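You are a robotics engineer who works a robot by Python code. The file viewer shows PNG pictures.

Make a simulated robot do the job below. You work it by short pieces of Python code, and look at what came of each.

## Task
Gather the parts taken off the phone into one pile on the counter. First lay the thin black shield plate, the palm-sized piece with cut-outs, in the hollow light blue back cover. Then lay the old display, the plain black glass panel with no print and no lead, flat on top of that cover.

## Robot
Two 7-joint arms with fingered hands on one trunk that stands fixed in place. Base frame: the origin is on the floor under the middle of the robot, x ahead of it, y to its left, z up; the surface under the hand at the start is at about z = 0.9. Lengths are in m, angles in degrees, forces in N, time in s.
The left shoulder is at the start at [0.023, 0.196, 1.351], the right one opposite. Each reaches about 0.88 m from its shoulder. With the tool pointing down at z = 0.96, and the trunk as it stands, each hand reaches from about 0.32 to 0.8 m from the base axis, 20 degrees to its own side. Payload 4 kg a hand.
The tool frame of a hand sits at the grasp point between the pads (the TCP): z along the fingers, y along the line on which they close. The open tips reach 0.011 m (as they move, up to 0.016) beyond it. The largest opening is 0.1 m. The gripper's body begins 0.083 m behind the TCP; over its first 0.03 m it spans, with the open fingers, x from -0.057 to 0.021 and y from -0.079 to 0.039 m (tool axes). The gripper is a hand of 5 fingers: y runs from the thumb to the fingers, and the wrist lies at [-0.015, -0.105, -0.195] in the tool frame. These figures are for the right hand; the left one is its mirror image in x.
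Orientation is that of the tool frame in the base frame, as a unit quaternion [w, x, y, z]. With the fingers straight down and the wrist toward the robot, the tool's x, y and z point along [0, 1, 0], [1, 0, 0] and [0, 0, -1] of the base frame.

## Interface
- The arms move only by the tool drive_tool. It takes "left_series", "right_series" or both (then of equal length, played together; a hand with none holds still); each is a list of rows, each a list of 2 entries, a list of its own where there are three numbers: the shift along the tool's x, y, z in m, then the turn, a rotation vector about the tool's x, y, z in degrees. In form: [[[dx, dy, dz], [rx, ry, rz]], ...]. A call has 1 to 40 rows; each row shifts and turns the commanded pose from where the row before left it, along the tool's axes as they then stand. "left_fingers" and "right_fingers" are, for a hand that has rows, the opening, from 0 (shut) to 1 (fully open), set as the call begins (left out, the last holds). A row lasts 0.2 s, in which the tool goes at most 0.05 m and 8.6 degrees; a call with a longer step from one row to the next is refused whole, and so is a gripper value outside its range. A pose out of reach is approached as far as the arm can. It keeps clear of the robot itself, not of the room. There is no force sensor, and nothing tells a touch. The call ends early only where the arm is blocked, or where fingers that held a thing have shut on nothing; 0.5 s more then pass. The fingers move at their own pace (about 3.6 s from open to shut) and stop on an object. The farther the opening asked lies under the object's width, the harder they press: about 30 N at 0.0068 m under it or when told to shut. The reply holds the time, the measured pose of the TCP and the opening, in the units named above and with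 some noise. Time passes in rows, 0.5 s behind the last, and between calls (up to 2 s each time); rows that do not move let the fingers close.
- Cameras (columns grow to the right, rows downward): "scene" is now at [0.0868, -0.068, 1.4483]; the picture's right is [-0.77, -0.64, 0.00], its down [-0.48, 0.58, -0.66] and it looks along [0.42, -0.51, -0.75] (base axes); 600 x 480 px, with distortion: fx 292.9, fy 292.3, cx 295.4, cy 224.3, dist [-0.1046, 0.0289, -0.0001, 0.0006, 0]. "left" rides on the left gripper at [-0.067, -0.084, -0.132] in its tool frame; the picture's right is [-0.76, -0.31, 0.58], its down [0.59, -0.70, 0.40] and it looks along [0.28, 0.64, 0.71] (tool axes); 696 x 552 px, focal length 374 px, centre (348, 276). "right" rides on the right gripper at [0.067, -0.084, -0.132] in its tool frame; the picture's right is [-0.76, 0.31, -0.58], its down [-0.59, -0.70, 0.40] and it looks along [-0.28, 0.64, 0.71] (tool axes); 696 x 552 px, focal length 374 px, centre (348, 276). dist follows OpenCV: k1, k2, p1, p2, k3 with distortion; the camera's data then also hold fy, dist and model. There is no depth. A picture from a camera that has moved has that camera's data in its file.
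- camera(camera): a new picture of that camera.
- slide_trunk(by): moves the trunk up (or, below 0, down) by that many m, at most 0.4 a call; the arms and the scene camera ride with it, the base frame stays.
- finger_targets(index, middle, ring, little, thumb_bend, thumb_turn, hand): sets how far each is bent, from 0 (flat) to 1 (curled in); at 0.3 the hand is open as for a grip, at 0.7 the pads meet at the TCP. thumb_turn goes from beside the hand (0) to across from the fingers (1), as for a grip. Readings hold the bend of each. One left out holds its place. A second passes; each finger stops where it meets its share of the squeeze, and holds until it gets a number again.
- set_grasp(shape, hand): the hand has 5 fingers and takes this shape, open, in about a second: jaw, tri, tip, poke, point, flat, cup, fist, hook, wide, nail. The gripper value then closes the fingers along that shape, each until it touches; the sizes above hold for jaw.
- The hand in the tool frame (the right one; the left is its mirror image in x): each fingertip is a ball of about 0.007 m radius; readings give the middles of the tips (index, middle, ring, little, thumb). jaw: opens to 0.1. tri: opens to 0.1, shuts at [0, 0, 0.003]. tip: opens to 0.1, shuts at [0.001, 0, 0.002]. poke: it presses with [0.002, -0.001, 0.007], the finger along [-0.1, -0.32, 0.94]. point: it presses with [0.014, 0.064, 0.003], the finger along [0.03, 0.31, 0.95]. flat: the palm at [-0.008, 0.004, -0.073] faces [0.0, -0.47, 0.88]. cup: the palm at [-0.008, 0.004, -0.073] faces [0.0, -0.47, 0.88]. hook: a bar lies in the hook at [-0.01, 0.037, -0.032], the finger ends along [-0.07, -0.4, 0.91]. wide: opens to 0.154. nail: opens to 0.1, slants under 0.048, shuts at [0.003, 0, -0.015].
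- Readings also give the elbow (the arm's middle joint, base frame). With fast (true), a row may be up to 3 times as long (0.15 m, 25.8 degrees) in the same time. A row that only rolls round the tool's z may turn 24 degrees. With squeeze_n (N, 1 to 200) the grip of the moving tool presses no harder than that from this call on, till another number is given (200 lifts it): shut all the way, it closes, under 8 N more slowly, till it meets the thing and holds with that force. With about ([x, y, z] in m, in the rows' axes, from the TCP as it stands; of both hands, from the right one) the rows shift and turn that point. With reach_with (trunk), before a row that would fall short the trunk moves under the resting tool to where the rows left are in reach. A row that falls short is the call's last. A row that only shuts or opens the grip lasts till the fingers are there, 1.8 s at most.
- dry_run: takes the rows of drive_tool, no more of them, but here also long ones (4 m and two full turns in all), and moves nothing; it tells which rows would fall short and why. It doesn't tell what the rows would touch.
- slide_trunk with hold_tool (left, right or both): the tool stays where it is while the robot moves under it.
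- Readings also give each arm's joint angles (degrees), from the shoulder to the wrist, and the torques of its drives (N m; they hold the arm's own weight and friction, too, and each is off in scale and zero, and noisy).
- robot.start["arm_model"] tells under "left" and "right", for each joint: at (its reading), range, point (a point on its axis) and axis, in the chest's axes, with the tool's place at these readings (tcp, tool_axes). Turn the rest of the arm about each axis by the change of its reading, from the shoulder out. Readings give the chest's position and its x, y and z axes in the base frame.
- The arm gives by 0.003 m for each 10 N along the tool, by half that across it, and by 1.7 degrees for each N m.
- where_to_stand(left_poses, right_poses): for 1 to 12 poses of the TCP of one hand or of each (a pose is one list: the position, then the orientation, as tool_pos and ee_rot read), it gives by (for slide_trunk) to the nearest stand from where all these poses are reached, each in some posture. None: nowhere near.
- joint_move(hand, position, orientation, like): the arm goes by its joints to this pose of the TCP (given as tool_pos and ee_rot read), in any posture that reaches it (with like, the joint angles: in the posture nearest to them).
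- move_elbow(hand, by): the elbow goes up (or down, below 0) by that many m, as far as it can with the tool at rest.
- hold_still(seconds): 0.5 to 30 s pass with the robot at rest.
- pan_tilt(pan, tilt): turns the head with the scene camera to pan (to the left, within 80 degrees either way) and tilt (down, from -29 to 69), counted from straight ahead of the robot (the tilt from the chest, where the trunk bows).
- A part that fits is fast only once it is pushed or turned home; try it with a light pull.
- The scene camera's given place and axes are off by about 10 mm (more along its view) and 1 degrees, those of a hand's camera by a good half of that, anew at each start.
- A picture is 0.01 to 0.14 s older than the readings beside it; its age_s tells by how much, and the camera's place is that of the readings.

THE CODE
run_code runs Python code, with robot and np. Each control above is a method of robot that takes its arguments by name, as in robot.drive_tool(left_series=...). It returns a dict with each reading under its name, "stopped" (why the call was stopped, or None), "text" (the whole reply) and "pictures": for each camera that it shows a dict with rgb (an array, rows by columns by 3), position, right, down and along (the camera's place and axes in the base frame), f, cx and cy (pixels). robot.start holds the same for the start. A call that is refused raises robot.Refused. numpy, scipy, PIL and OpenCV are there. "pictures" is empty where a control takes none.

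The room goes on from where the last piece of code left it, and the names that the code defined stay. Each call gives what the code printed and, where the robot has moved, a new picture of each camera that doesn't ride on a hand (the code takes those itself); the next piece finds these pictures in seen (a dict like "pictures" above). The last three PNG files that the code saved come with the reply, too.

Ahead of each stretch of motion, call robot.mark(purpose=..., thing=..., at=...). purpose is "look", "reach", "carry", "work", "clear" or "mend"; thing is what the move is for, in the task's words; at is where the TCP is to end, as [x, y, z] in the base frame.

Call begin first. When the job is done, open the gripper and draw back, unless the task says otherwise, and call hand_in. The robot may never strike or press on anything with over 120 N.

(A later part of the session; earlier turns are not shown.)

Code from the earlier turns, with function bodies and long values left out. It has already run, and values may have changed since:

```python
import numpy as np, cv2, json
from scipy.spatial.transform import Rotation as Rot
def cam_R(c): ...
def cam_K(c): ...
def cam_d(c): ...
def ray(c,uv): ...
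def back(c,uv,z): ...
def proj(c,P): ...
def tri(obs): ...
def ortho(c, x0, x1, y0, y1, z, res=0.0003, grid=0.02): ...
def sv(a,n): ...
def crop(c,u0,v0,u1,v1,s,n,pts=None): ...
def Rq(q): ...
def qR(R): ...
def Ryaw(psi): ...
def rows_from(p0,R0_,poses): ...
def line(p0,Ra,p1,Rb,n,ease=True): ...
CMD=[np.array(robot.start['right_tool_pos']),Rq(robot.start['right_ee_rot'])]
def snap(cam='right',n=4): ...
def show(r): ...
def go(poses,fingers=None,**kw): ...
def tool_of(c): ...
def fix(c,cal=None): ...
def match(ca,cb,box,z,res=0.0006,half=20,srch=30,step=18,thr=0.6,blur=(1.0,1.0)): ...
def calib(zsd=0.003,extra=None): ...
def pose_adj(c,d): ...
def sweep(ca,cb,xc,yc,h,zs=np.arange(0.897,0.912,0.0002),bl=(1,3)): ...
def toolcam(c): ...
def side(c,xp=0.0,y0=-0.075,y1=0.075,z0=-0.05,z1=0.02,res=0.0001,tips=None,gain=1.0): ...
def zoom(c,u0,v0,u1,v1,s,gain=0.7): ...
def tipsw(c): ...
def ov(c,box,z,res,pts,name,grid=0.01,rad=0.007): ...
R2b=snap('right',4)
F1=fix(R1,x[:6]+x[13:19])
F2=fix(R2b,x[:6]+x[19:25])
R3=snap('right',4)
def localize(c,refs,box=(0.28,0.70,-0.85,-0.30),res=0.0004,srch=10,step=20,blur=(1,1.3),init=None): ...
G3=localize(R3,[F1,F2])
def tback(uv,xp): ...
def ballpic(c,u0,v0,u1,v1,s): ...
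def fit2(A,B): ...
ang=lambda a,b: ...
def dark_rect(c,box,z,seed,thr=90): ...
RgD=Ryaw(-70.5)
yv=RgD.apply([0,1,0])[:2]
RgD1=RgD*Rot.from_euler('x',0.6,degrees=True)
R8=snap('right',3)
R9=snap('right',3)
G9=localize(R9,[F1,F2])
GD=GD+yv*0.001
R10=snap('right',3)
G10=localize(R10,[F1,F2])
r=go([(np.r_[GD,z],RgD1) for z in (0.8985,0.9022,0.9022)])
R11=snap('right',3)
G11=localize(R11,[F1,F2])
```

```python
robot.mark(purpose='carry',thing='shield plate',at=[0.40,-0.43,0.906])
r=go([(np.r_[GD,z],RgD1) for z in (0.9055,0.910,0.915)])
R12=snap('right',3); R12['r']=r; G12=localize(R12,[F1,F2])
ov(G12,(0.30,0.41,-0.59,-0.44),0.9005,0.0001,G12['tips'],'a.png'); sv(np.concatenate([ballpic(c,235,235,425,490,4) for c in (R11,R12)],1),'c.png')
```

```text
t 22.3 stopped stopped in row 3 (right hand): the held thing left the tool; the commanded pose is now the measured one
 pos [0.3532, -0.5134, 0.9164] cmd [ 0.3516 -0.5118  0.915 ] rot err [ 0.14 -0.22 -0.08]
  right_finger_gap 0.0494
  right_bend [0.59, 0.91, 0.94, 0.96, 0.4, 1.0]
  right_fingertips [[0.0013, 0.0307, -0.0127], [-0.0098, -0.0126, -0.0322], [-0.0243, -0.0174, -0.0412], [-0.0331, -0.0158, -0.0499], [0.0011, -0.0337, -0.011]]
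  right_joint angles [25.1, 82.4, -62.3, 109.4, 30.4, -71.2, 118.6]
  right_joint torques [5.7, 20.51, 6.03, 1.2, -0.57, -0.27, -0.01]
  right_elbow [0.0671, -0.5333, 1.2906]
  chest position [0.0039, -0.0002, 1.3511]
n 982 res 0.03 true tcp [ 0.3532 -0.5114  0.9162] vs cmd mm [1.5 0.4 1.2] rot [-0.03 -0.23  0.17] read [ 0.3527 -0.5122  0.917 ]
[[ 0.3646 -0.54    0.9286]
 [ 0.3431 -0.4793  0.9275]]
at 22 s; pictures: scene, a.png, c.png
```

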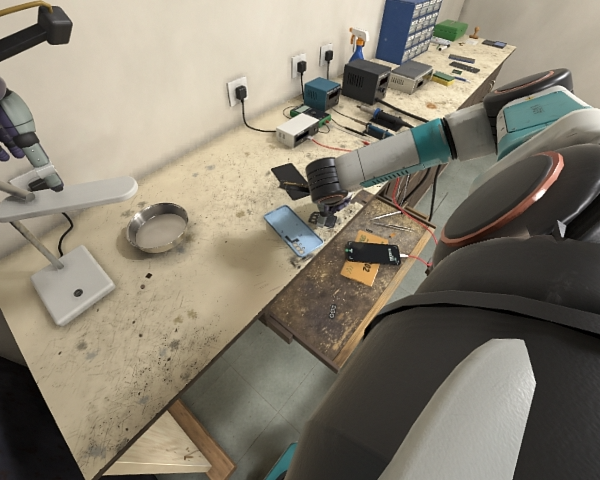

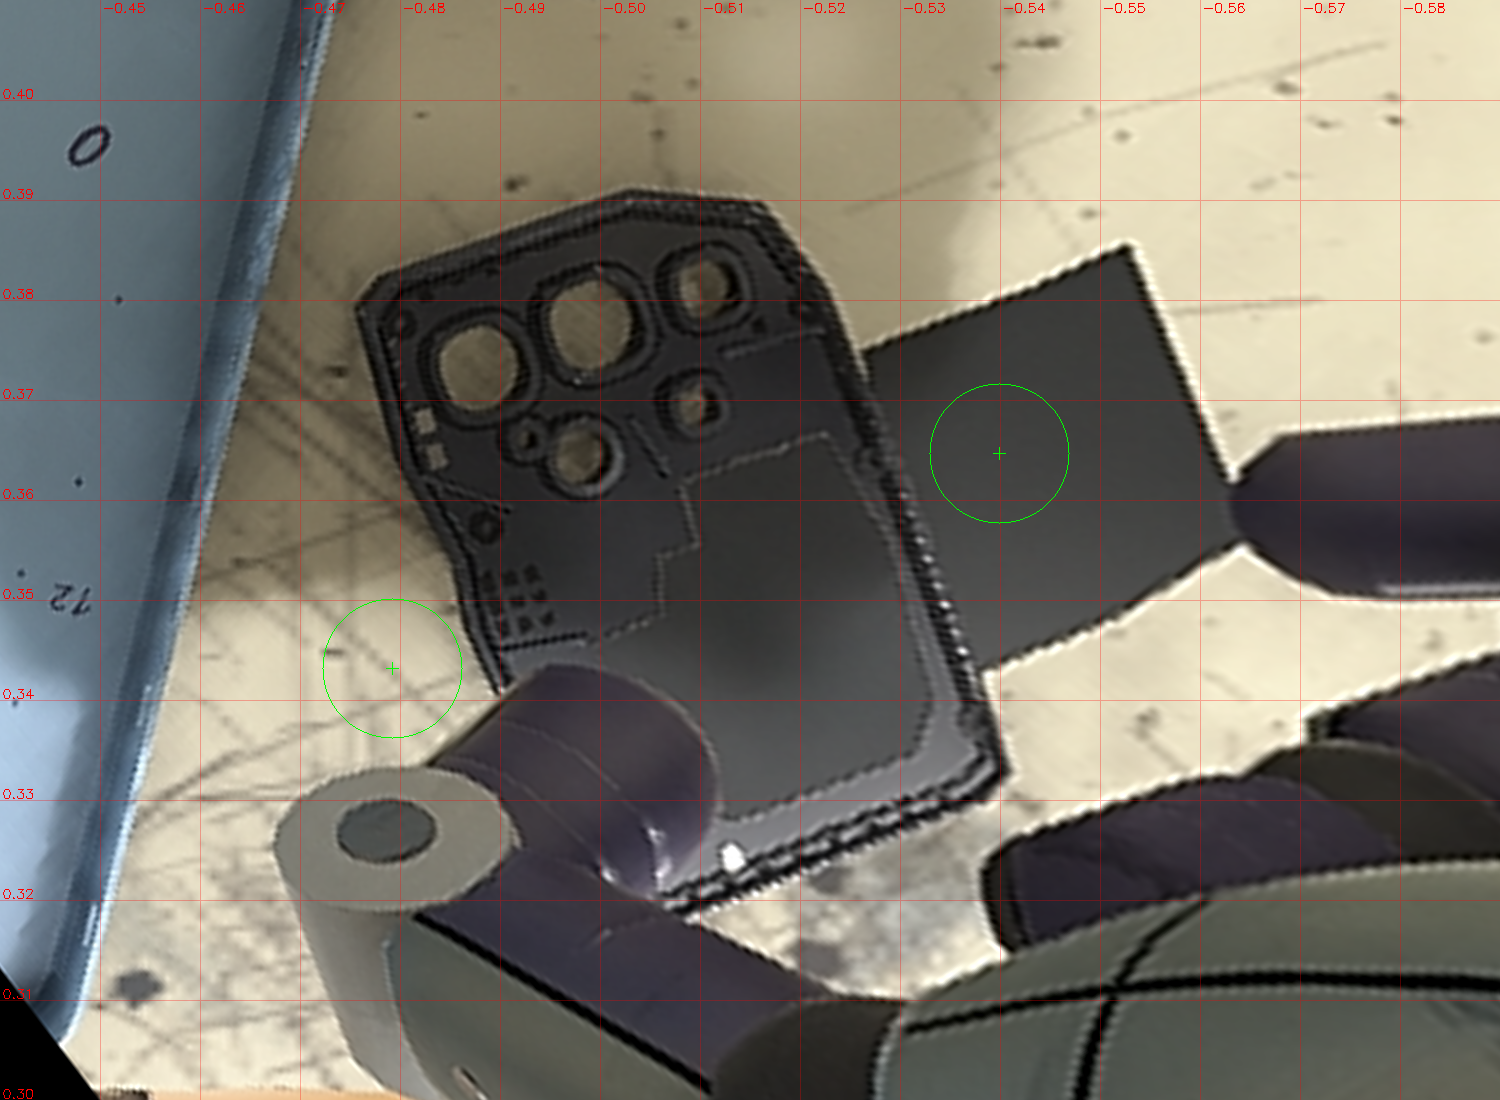

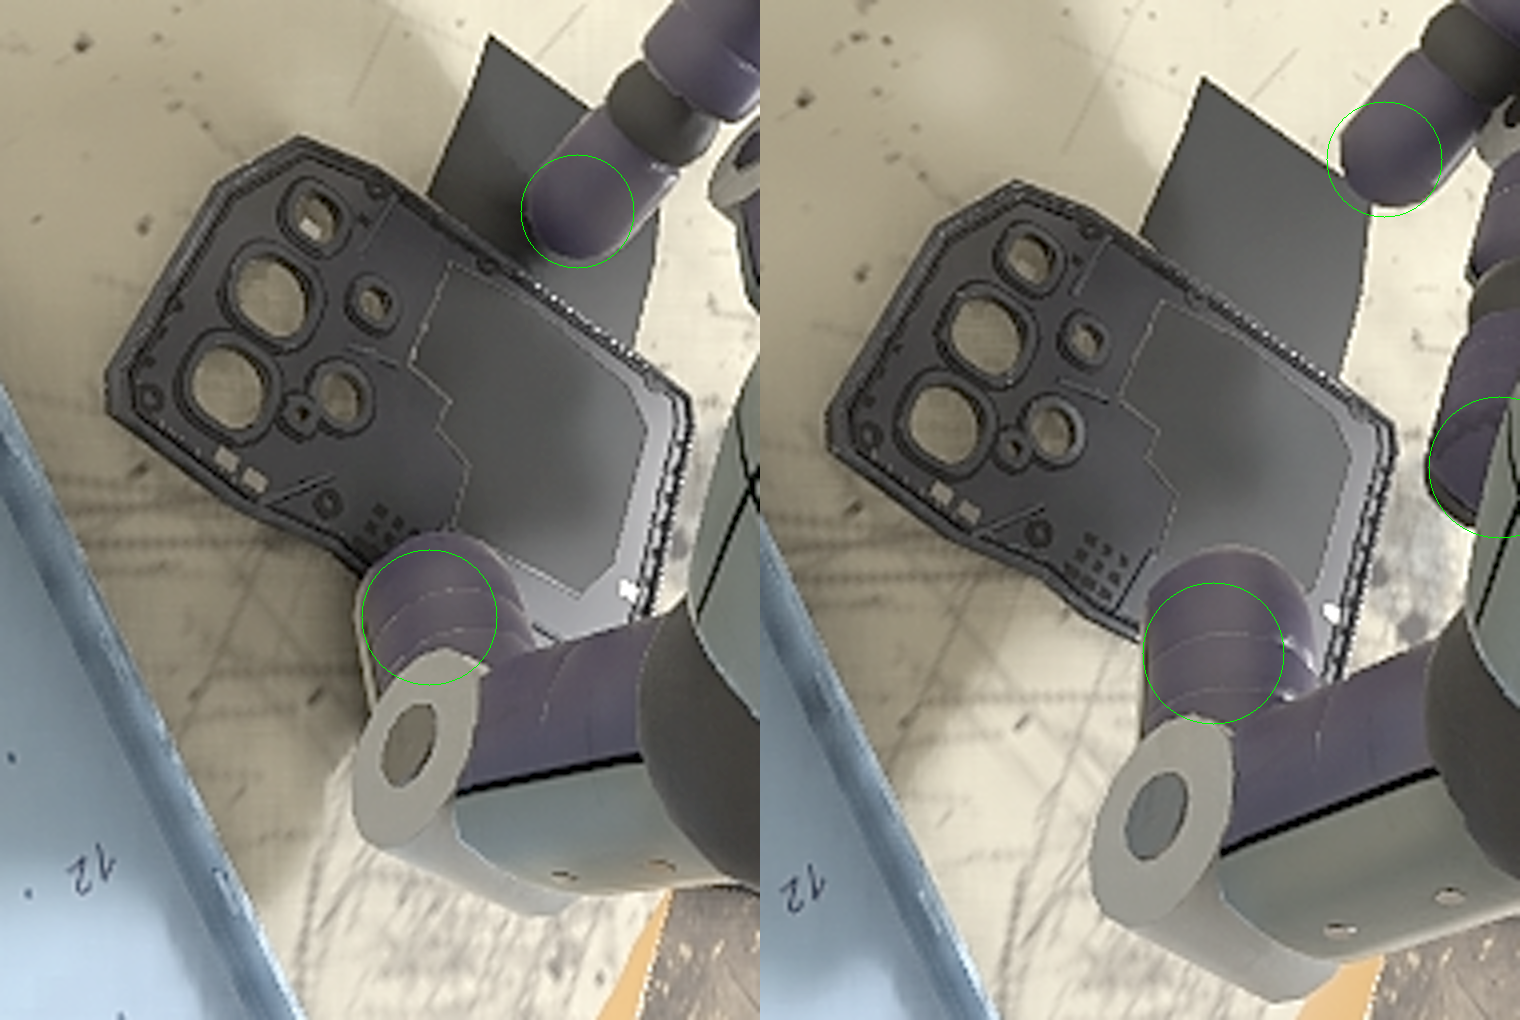

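```python
CMD[0]=np.array([0.3524,-0.5124,0.9154]); GD=CMD[0][:2].copy()
robot.mark(purpose='mend',thing='shield plate',at=[GD[0],GD[1],0.893])
RgD2=RgD*Rot.from_euler('x',1.5,degrees=True); GD=GD-yv*0.0008
r=go(line(CMD[0],CMD[1],np.r_[GD,0.8935],RgD2,4))
R13=snap('right',3); R13['r']=r; G13=localize(R13,[F1,F2])
ov(G13,(0.30,0.41,-0.59,-0.44),0.9005,0.0001,G13['tips'],'a.png'); sv(ballpic(R13,235,235,425,490,4),'c.png')
```

```text
t 23.6 stopped None
 pos [0.3527, -0.5125, 0.8962] cmd [ 0.3521 -0.5116  0.8935] rot err [-0.01  0.14  0.05]
  right_finger_gap 0.0456
  right_bend [0.6, 0.91, 0.94, 0.96, 0.42, 1.0]
  right_fingertips [[0.001, 0.0305, -0.0144], [-0.0075, -0.0124, -0.032], [-0.0243, -0.0174, -0.0412], [-0.0331, -0.0158, -0.0499], [0.0011, -0.0304, -0.0128]]
  right_joint angles [24.0, 80.5, -62.9, 106.8, 29.4, -69.1, 119.2]
  right_joint torques [4.81, 19.72, 4.92, 1.08, -0.39, -0.19, -0.05]
  right_elbow [0.0678, -0.5291, 1.2805]
  chest position [0.0037, 0.0, 1.3512]
n 849 res 0.03 true tcp [ 0.3526 -0.5105  0.8962] vs cmd mm [0.5 1.1 2.7] rot [-0.13  0.07  0.19] read [ 0.3533 -0.5102  0.8962]
[[ 0.3638 -0.5393  0.9099]
 [ 0.3437 -0.4818  0.9098]]
at 24 s; pictures: scene, a.png, c.png
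```

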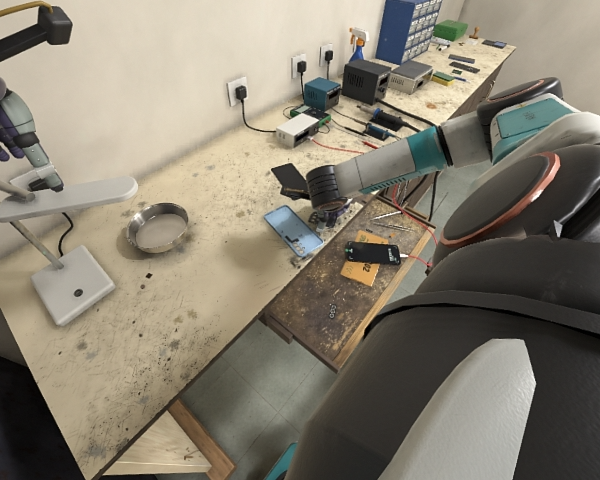

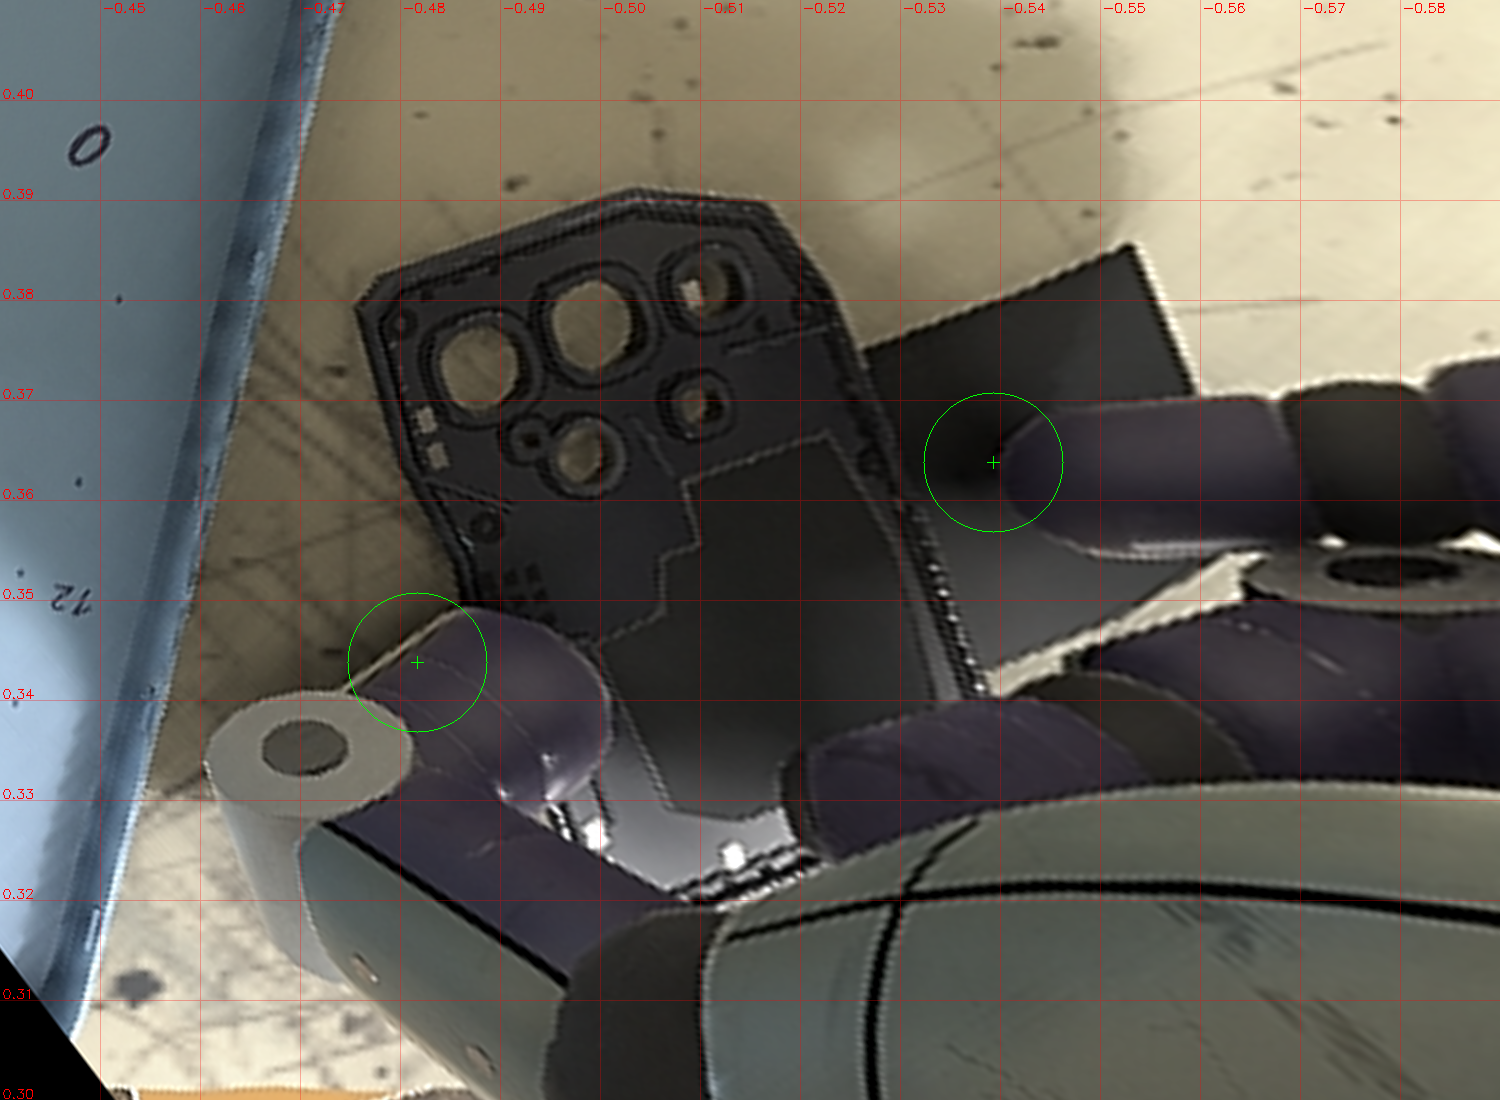

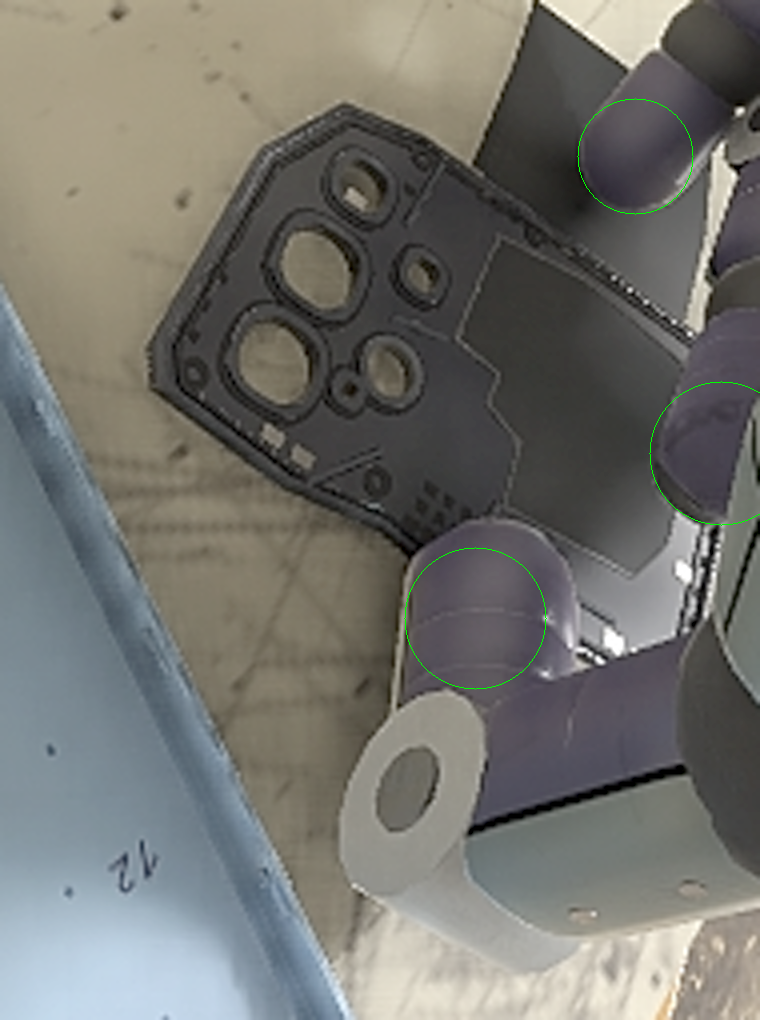

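```python
g0=GD.copy(); GD=g0-yv*0.0023
r=go([(np.r_[g0,0.9025],RgD2),(np.r_[GD,0.9035],RgD2),(np.r_[GD,0.899],RgD2),(np.r_[GD,0.8945],RgD2)],fingers=0.52)
R14=snap('right',3); R14['r']=r; G14=localize(R14,[F1,F2])
ov(G14,(0.30,0.41,-0.59,-0.44),0.9005,0.0001,G14['tips'],'a.png'); sv(ballpic(R14,235,235,425,490,4),'c.png')
```

```text
t 24.7 stopped None
 pos [0.3527, -0.5105, 0.8982] cmd [ 0.3514 -0.5095  0.8945] rot err [-0.26  0.21  0.05]
  right_finger_gap 0.0521
  right_bend [0.56, 0.91, 0.94, 0.96, 0.38, 1.0]
  right_fingertips [[0.0012, 0.0324, -0.0108], [-0.0075, -0.0124, -0.032], [-0.0243, -0.0174, -0.0412], [-0.0331, -0.0158, -0.0499], [0.0012, -0.0338, -0.0109]]
  right_joint angles [23.8, 80.6, -62.6, 107.3, 29.1, -69.5, 119.4]
  right_joint torques [4.37, 18.12, 4.6, 0.88, -0.35, -0.25, 0.0]
  right_elbow [0.0678, -0.5291, 1.2805]
  chest position [0.0036, 0.0003, 1.3512]
n 883 res 0.03 true tcp [ 0.3525 -0.5089  0.8981] vs cmd mm [1.1 0.6 3.6] rot [-0.34  0.13  0.1 ] read [ 0.3535 -0.5084  0.8987]
[[ 0.3644 -0.5393  0.9082]
 [ 0.3424 -0.4768  0.9097]]
at 25 s; pictures: scene, a.png, c.png
```

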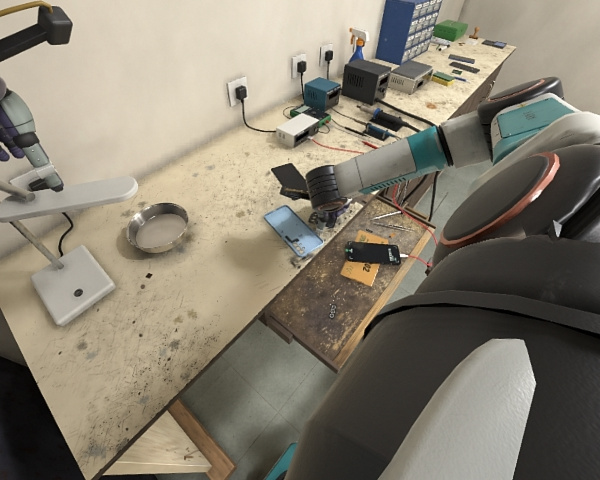

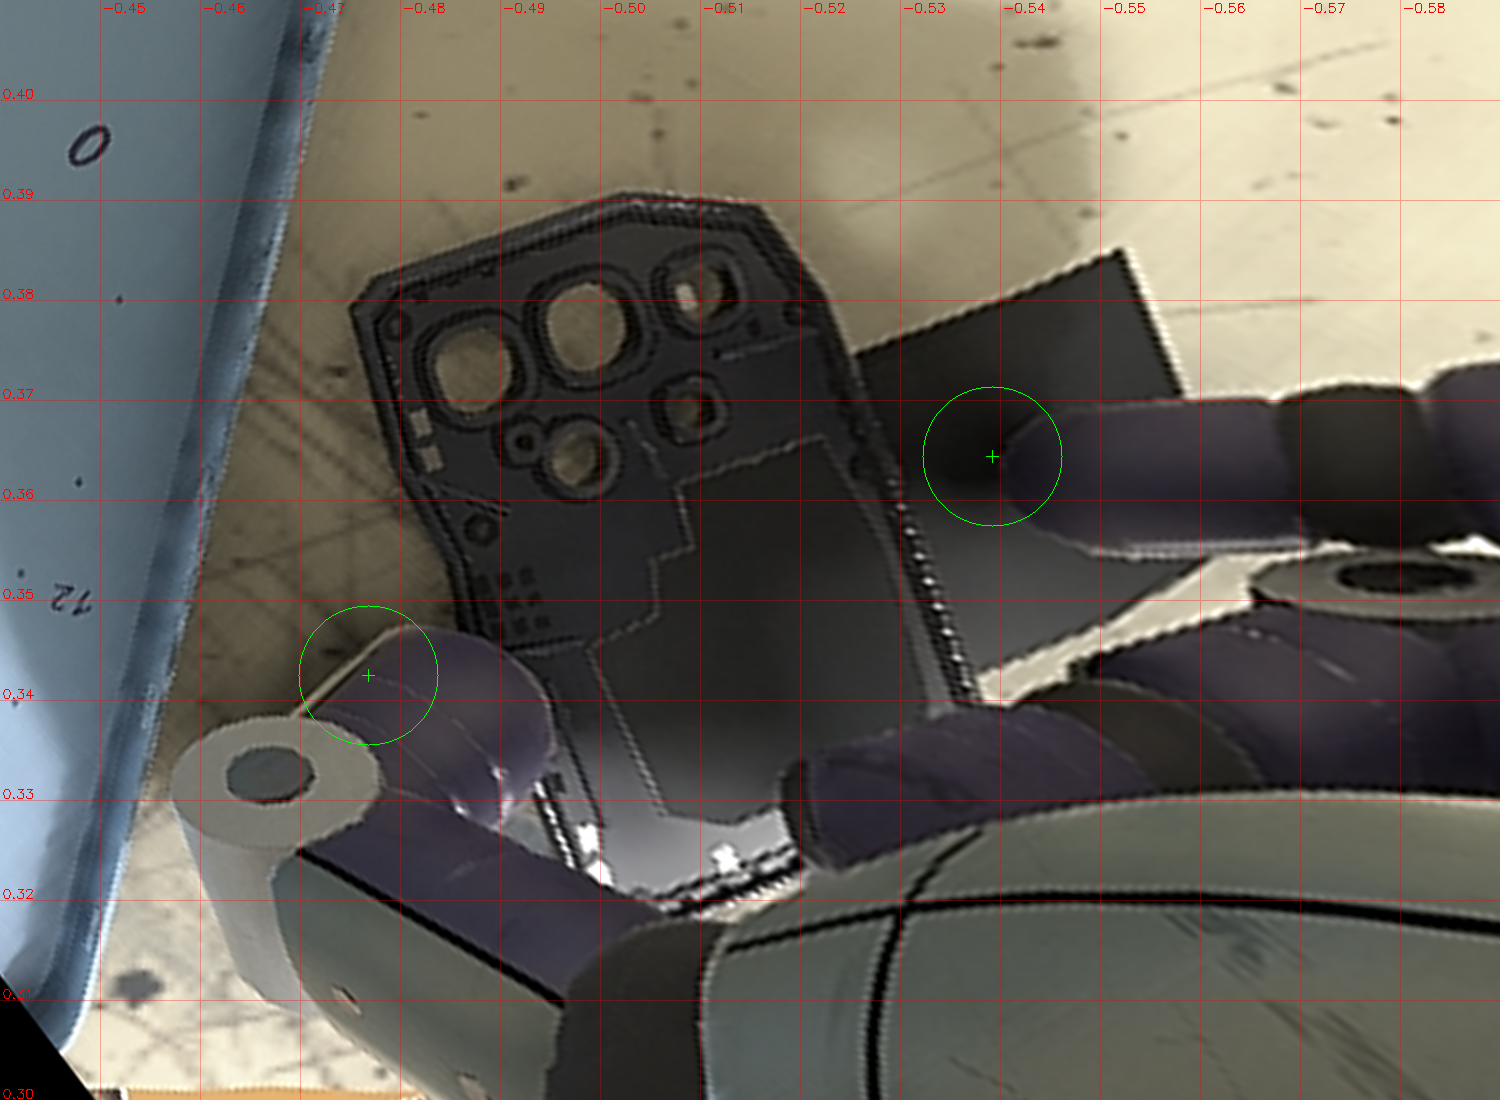

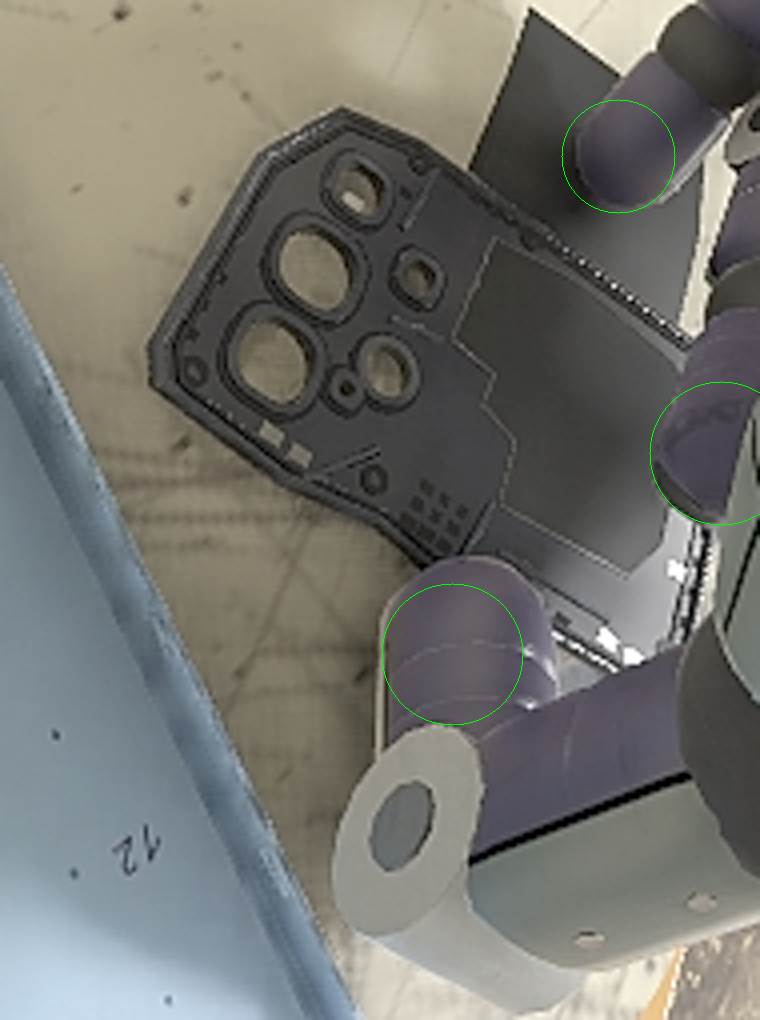

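```python
RgD3=RgD*Rot.from_euler('x',1.1,degrees=True)
r=go([(np.r_[GD,z],RgD3) for z in (0.8922,0.8907,0.8905,0.8905,0.8905)],fingers=0.0,squeeze_n=8)
R15=snap('right',3); R15['r']=r; G15=localize(R15,[F1,F2])
ov(G15,(0.30,0.41,-0.59,-0.44),0.9005,0.0001,G15['tips'],'a.png'); sv(ballpic(R15,235,235,425,490,4),'c.png')
```

```text
t 26.2 stopped None
 pos [0.353, -0.5104, 0.8949] cmd [ 0.3514 -0.5095  0.8905] rot err [-0.03 -0.16  0.16]
  right_finger_gap 0.0377
  right_bend [0.71, 0.91, 0.94, 0.96, 0.41, 1.0]
  right_fingertips [[0.0025, 0.0205, -0.0138], [-0.0075, -0.0124, -0.032], [-0.0243, -0.0174, -0.0412], [-0.0331, -0.0158, -0.0499], [0.0021, -0.0316, -0.0133]]
  right_joint angles [23.8, 80.0, -62.6, 106.7, 28.7, -69.8, 119.3]
  right_joint torques [3.83, 17.21, 3.39, 0.94, 0.05, -0.08, -0.06]
  right_elbow [0.0715, -0.5283, 1.2771]
  chest position [0.0034, 0.0003, 1.3512]
n 841 res 0.03 true tcp [ 0.3531 -0.5094  0.8953] vs cmd mm [1.7 0.1 4.8] rot [-0.22 -0.12  0.18] read [ 0.3523 -0.5098  0.8962]
[[ 0.3623 -0.5281  0.9087]
 [ 0.3447 -0.4791  0.909 ]]
at 26 s; pictures: scene, a.png, c.png
```

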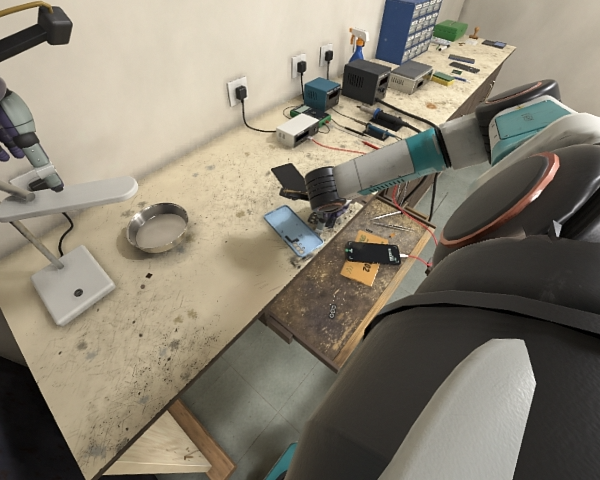

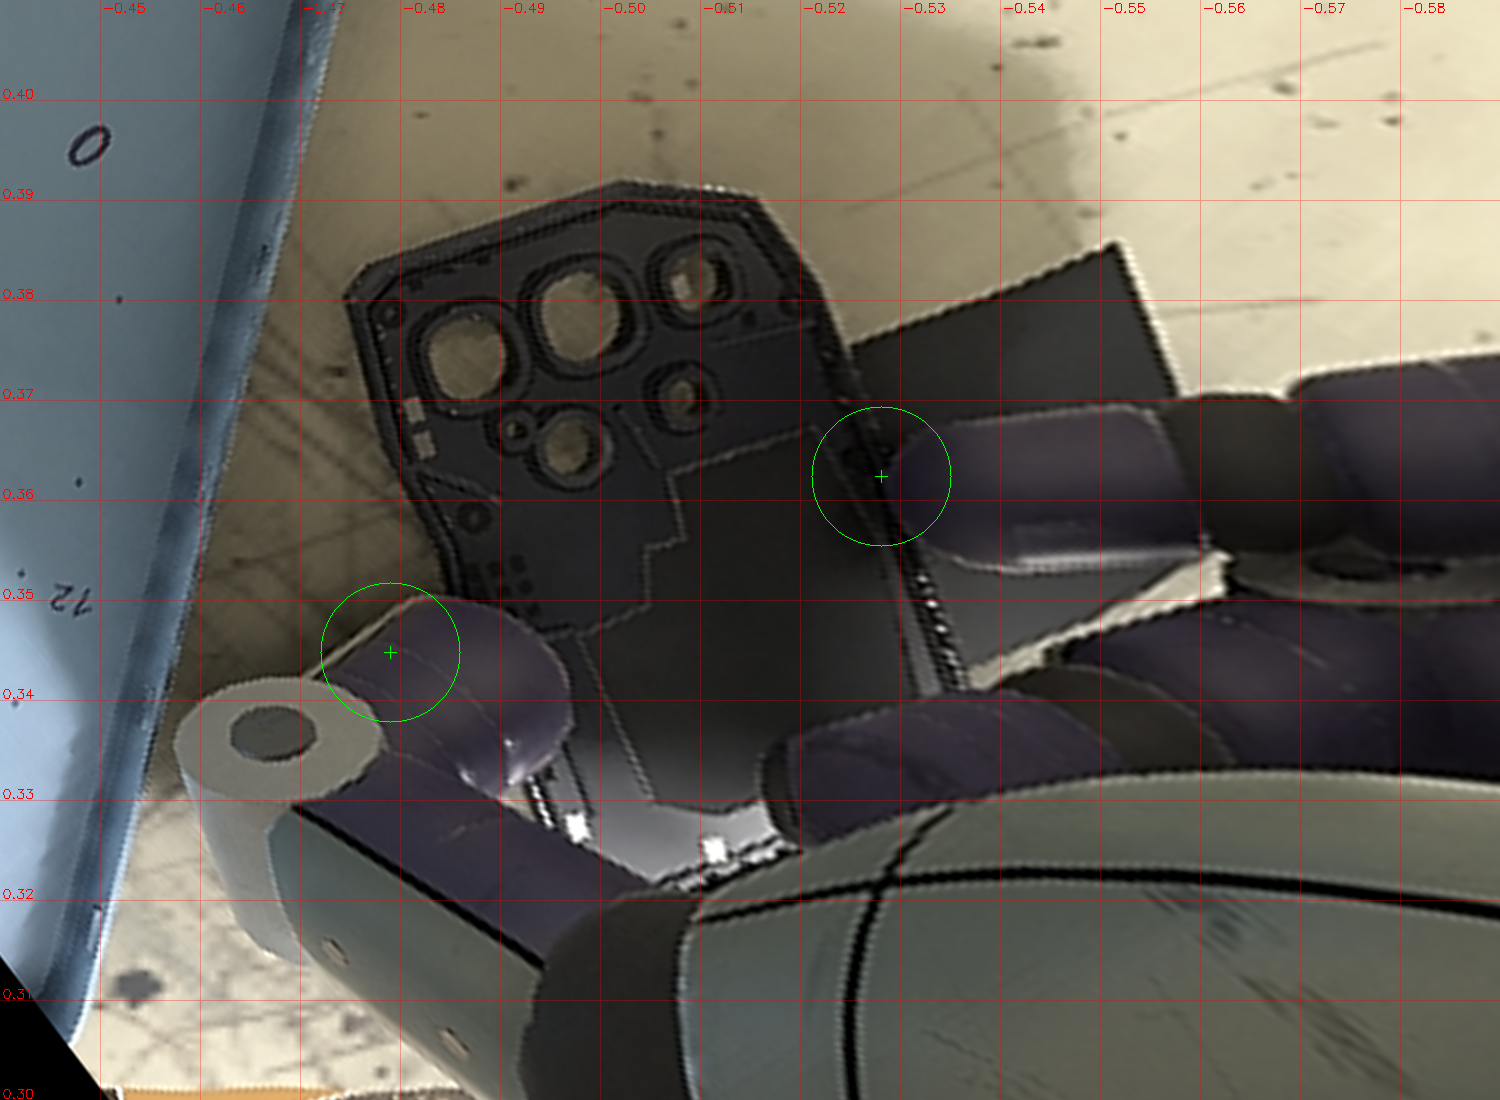

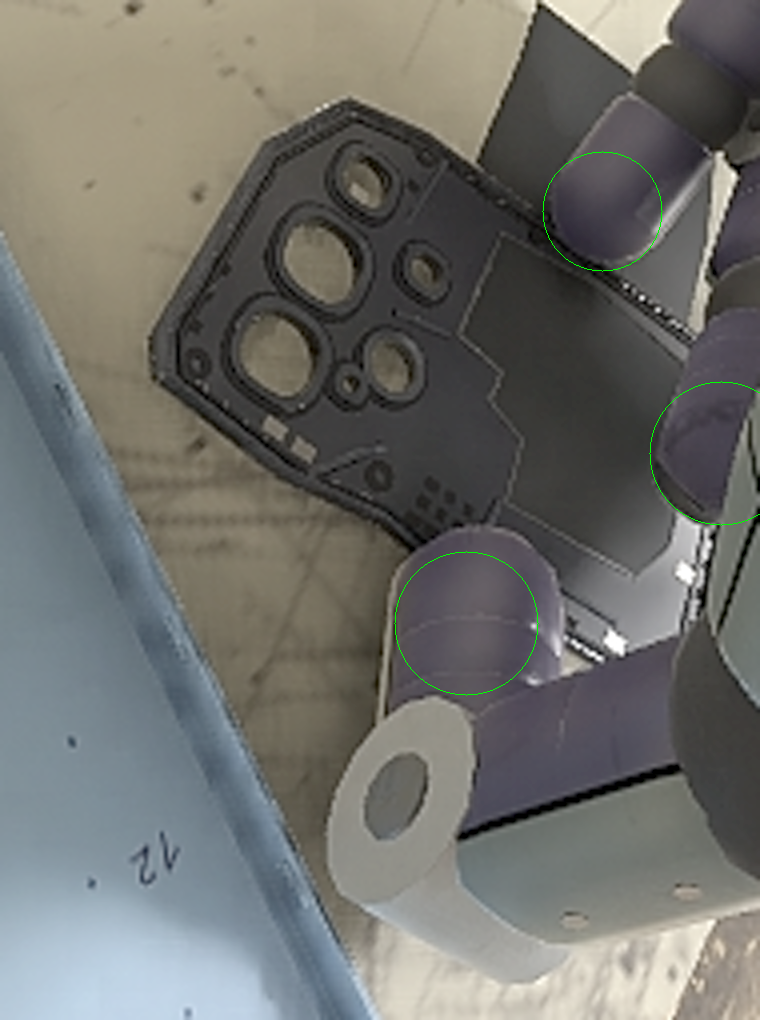

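```python
robot.mark(purpose='carry',thing='shield plate',at=[0.40,-0.43,0.898])
r=go([(np.r_[GD,z],RgD3) for z in (0.894,0.899,0.906,0.913,0.917)])
R16=snap('right',3); R16['r']=r; G16=localize(R16,[F1,F2])
sv(R16['rgb'],'a.png'); sv(np.concatenate([ballpic(c,235,235,425,490,4) for c in (R15,R16)],1),'c.png')
```

```text
t 27.1 stopped stopped in row 4 (right hand): the held thing left the tool; the commanded pose is now the measured one
 pos [0.3511, -0.5105, 0.9084] cmd [ 0.3514 -0.5095  0.917 ] rot err [ 0.01 -0.39 -0.08]
  right_finger_gap 0.0213
  right_bend [0.75, 0.96, 0.97, 1.0, 0.48, 1.0]
  right_fingertips [[0.004, 0.013, -0.0154], [-0.0078, -0.0155, -0.0392], [-0.0231, -0.0184, -0.0474], [-0.0314, -0.0177, -0.0555], [0.0019, -0.0211, -0.0149]]
  right_joint angles [24.1, 81.4, -62.0, 108.8, 29.9, -70.9, 119.0]
  right_joint torques [5.89, 19.24, 6.21, 1.2, -0.58, -0.38, -0.03]
  right_elbow [0.063, -0.5313, 1.287]
  chest position [0.0038, -0.0002, 1.3511]
n 949 res 0.03 true tcp [ 0.3523 -0.5085  0.9084] vs cmd mm [ 0.9  1.  -8.6] rot [-0.19 -0.29  0.15] read [ 0.353  -0.508   0.9087]
[[ 0.3605 -0.5196  0.9236]
 [ 0.3472 -0.4881  0.9237]]
at 28 s; pictures: scene, a.png, c.png
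```

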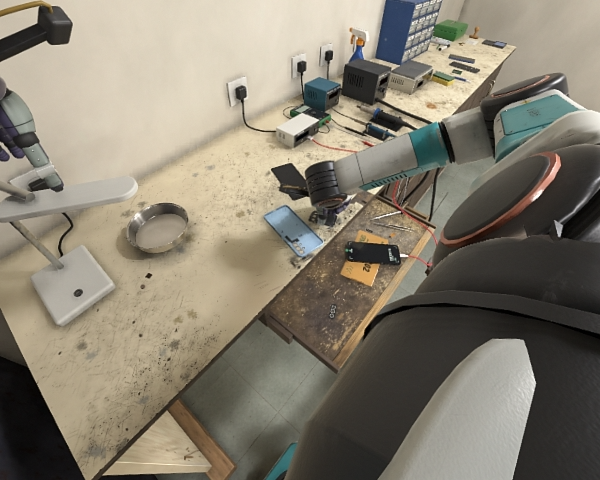

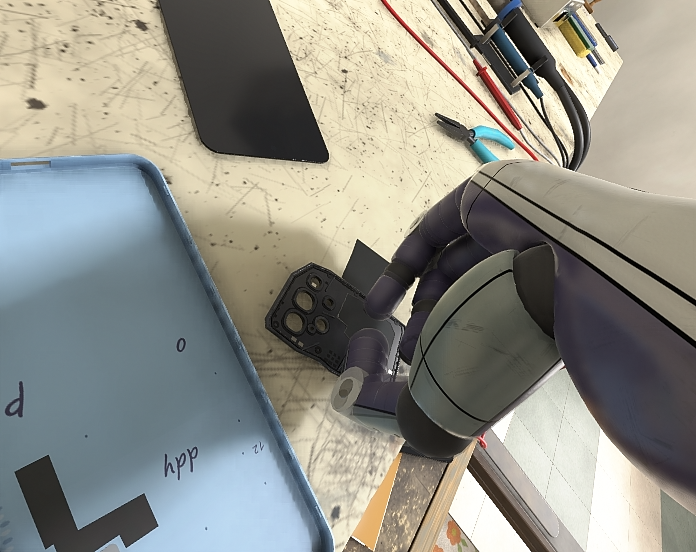

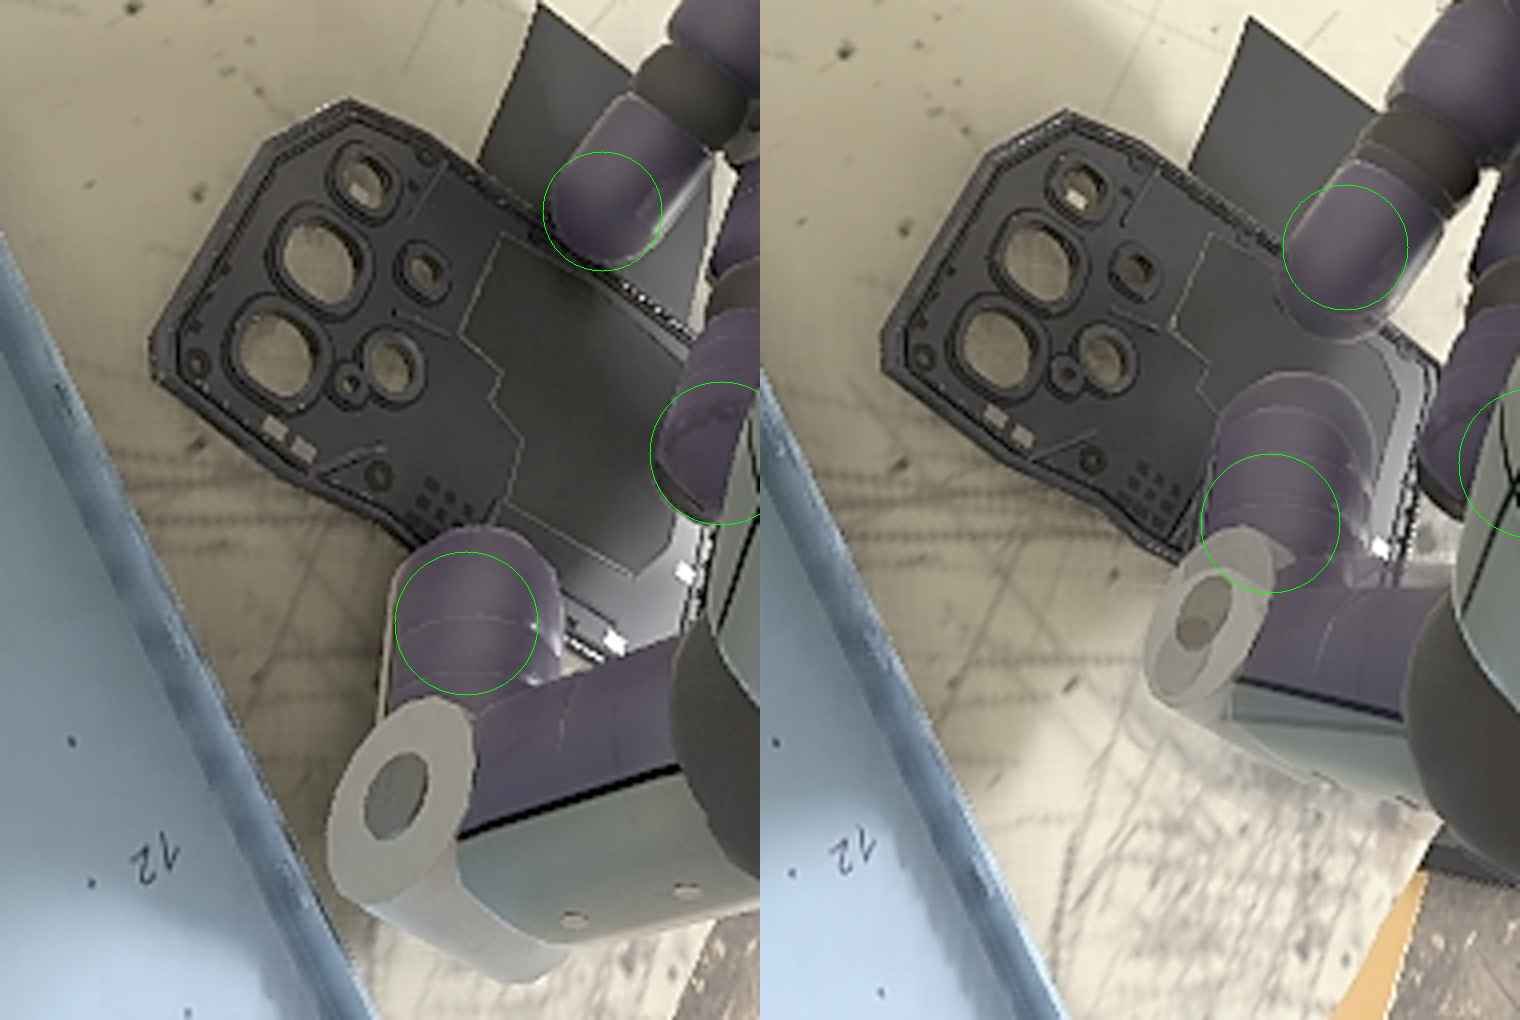

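```python
R16=snap('right',4); R16['r']=r; G16=localize(R16,[F1,F2])
CMD[0]=G16['tp']-np.array([0.0008,0.001,0.0008])
ov(G16,(0.30,0.41,-0.59,-0.44),0.9005,0.0001,G15['tips'],'a.png')
sv(zoom(R16,255,230,425,420,7,0.55),'c.png')
for nm,(xc,yc) in dict(tab=(0.385,-0.553),rim1=(0.391,-0.503),rim2=(0.389,-0.516),pads=(0.366,-0.483),ring=(0.364,-0.498)).items(): print(nm,sweep(G12,G13,xc,yc,0.004,zs=np.arange(0.897,0.905,0.0001),bl=(1,1)))
for nm,(xc,yc) in dict(pads=(0.367,-0.485),rim1=(0.387,-0.508),rim3=(0.378,-0.525),hole=(0.377,-0.515),line=(0.372,-0.520),tabroot=(0.371,-0.533)).items(): print(nm,sweep(F2,G3,xc,yc,0.003,zs=np.arange(0.897,0.905,0.0001),bl=(1,1)))
sv(np.concatenate([zoom(R3,310,285,410,385,7,0.5),zoom(R2b,222,365,322,465,7,0.5)],1),'b.png')
```

```text
n 948 res 0.03 true tcp [ 0.3523 -0.5084  0.9085] vs cmd mm [ 0.9  1.  -8.5] rot [-0.19 -0.29  0.15] read [ 0.3531 -0.508   0.9087]
[[ 0.3605 -0.5196  0.9236]
 [ 0.3473 -0.4881  0.9237]]
tab (np.float64(0.9038), np.float64(0.986))
rim1 (np.float64(0.8976), np.float64(0.987))
rim2 (np.float64(0.9029), np.float64(0.981))
pads (np.float64(0.9018), np.float64(0.956))
ring (np.float64(0.9011), np.float64(0.862))
pads (np.float64(0.8999), np.float64(0.38))
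rim1 (np.float64(0.9008), np.float64(0.978))
rim3 (np.float64(0.9017), np.float64(0.912))
hole (np.float64(0.9011), np.float64(0.78))
line (np.float64(0.9049), np.float64(0.604))
tabroot (np.float64(0.9006), np.float64(0.94))
at 28 s; pictures: a.png, c.png, b.png
```

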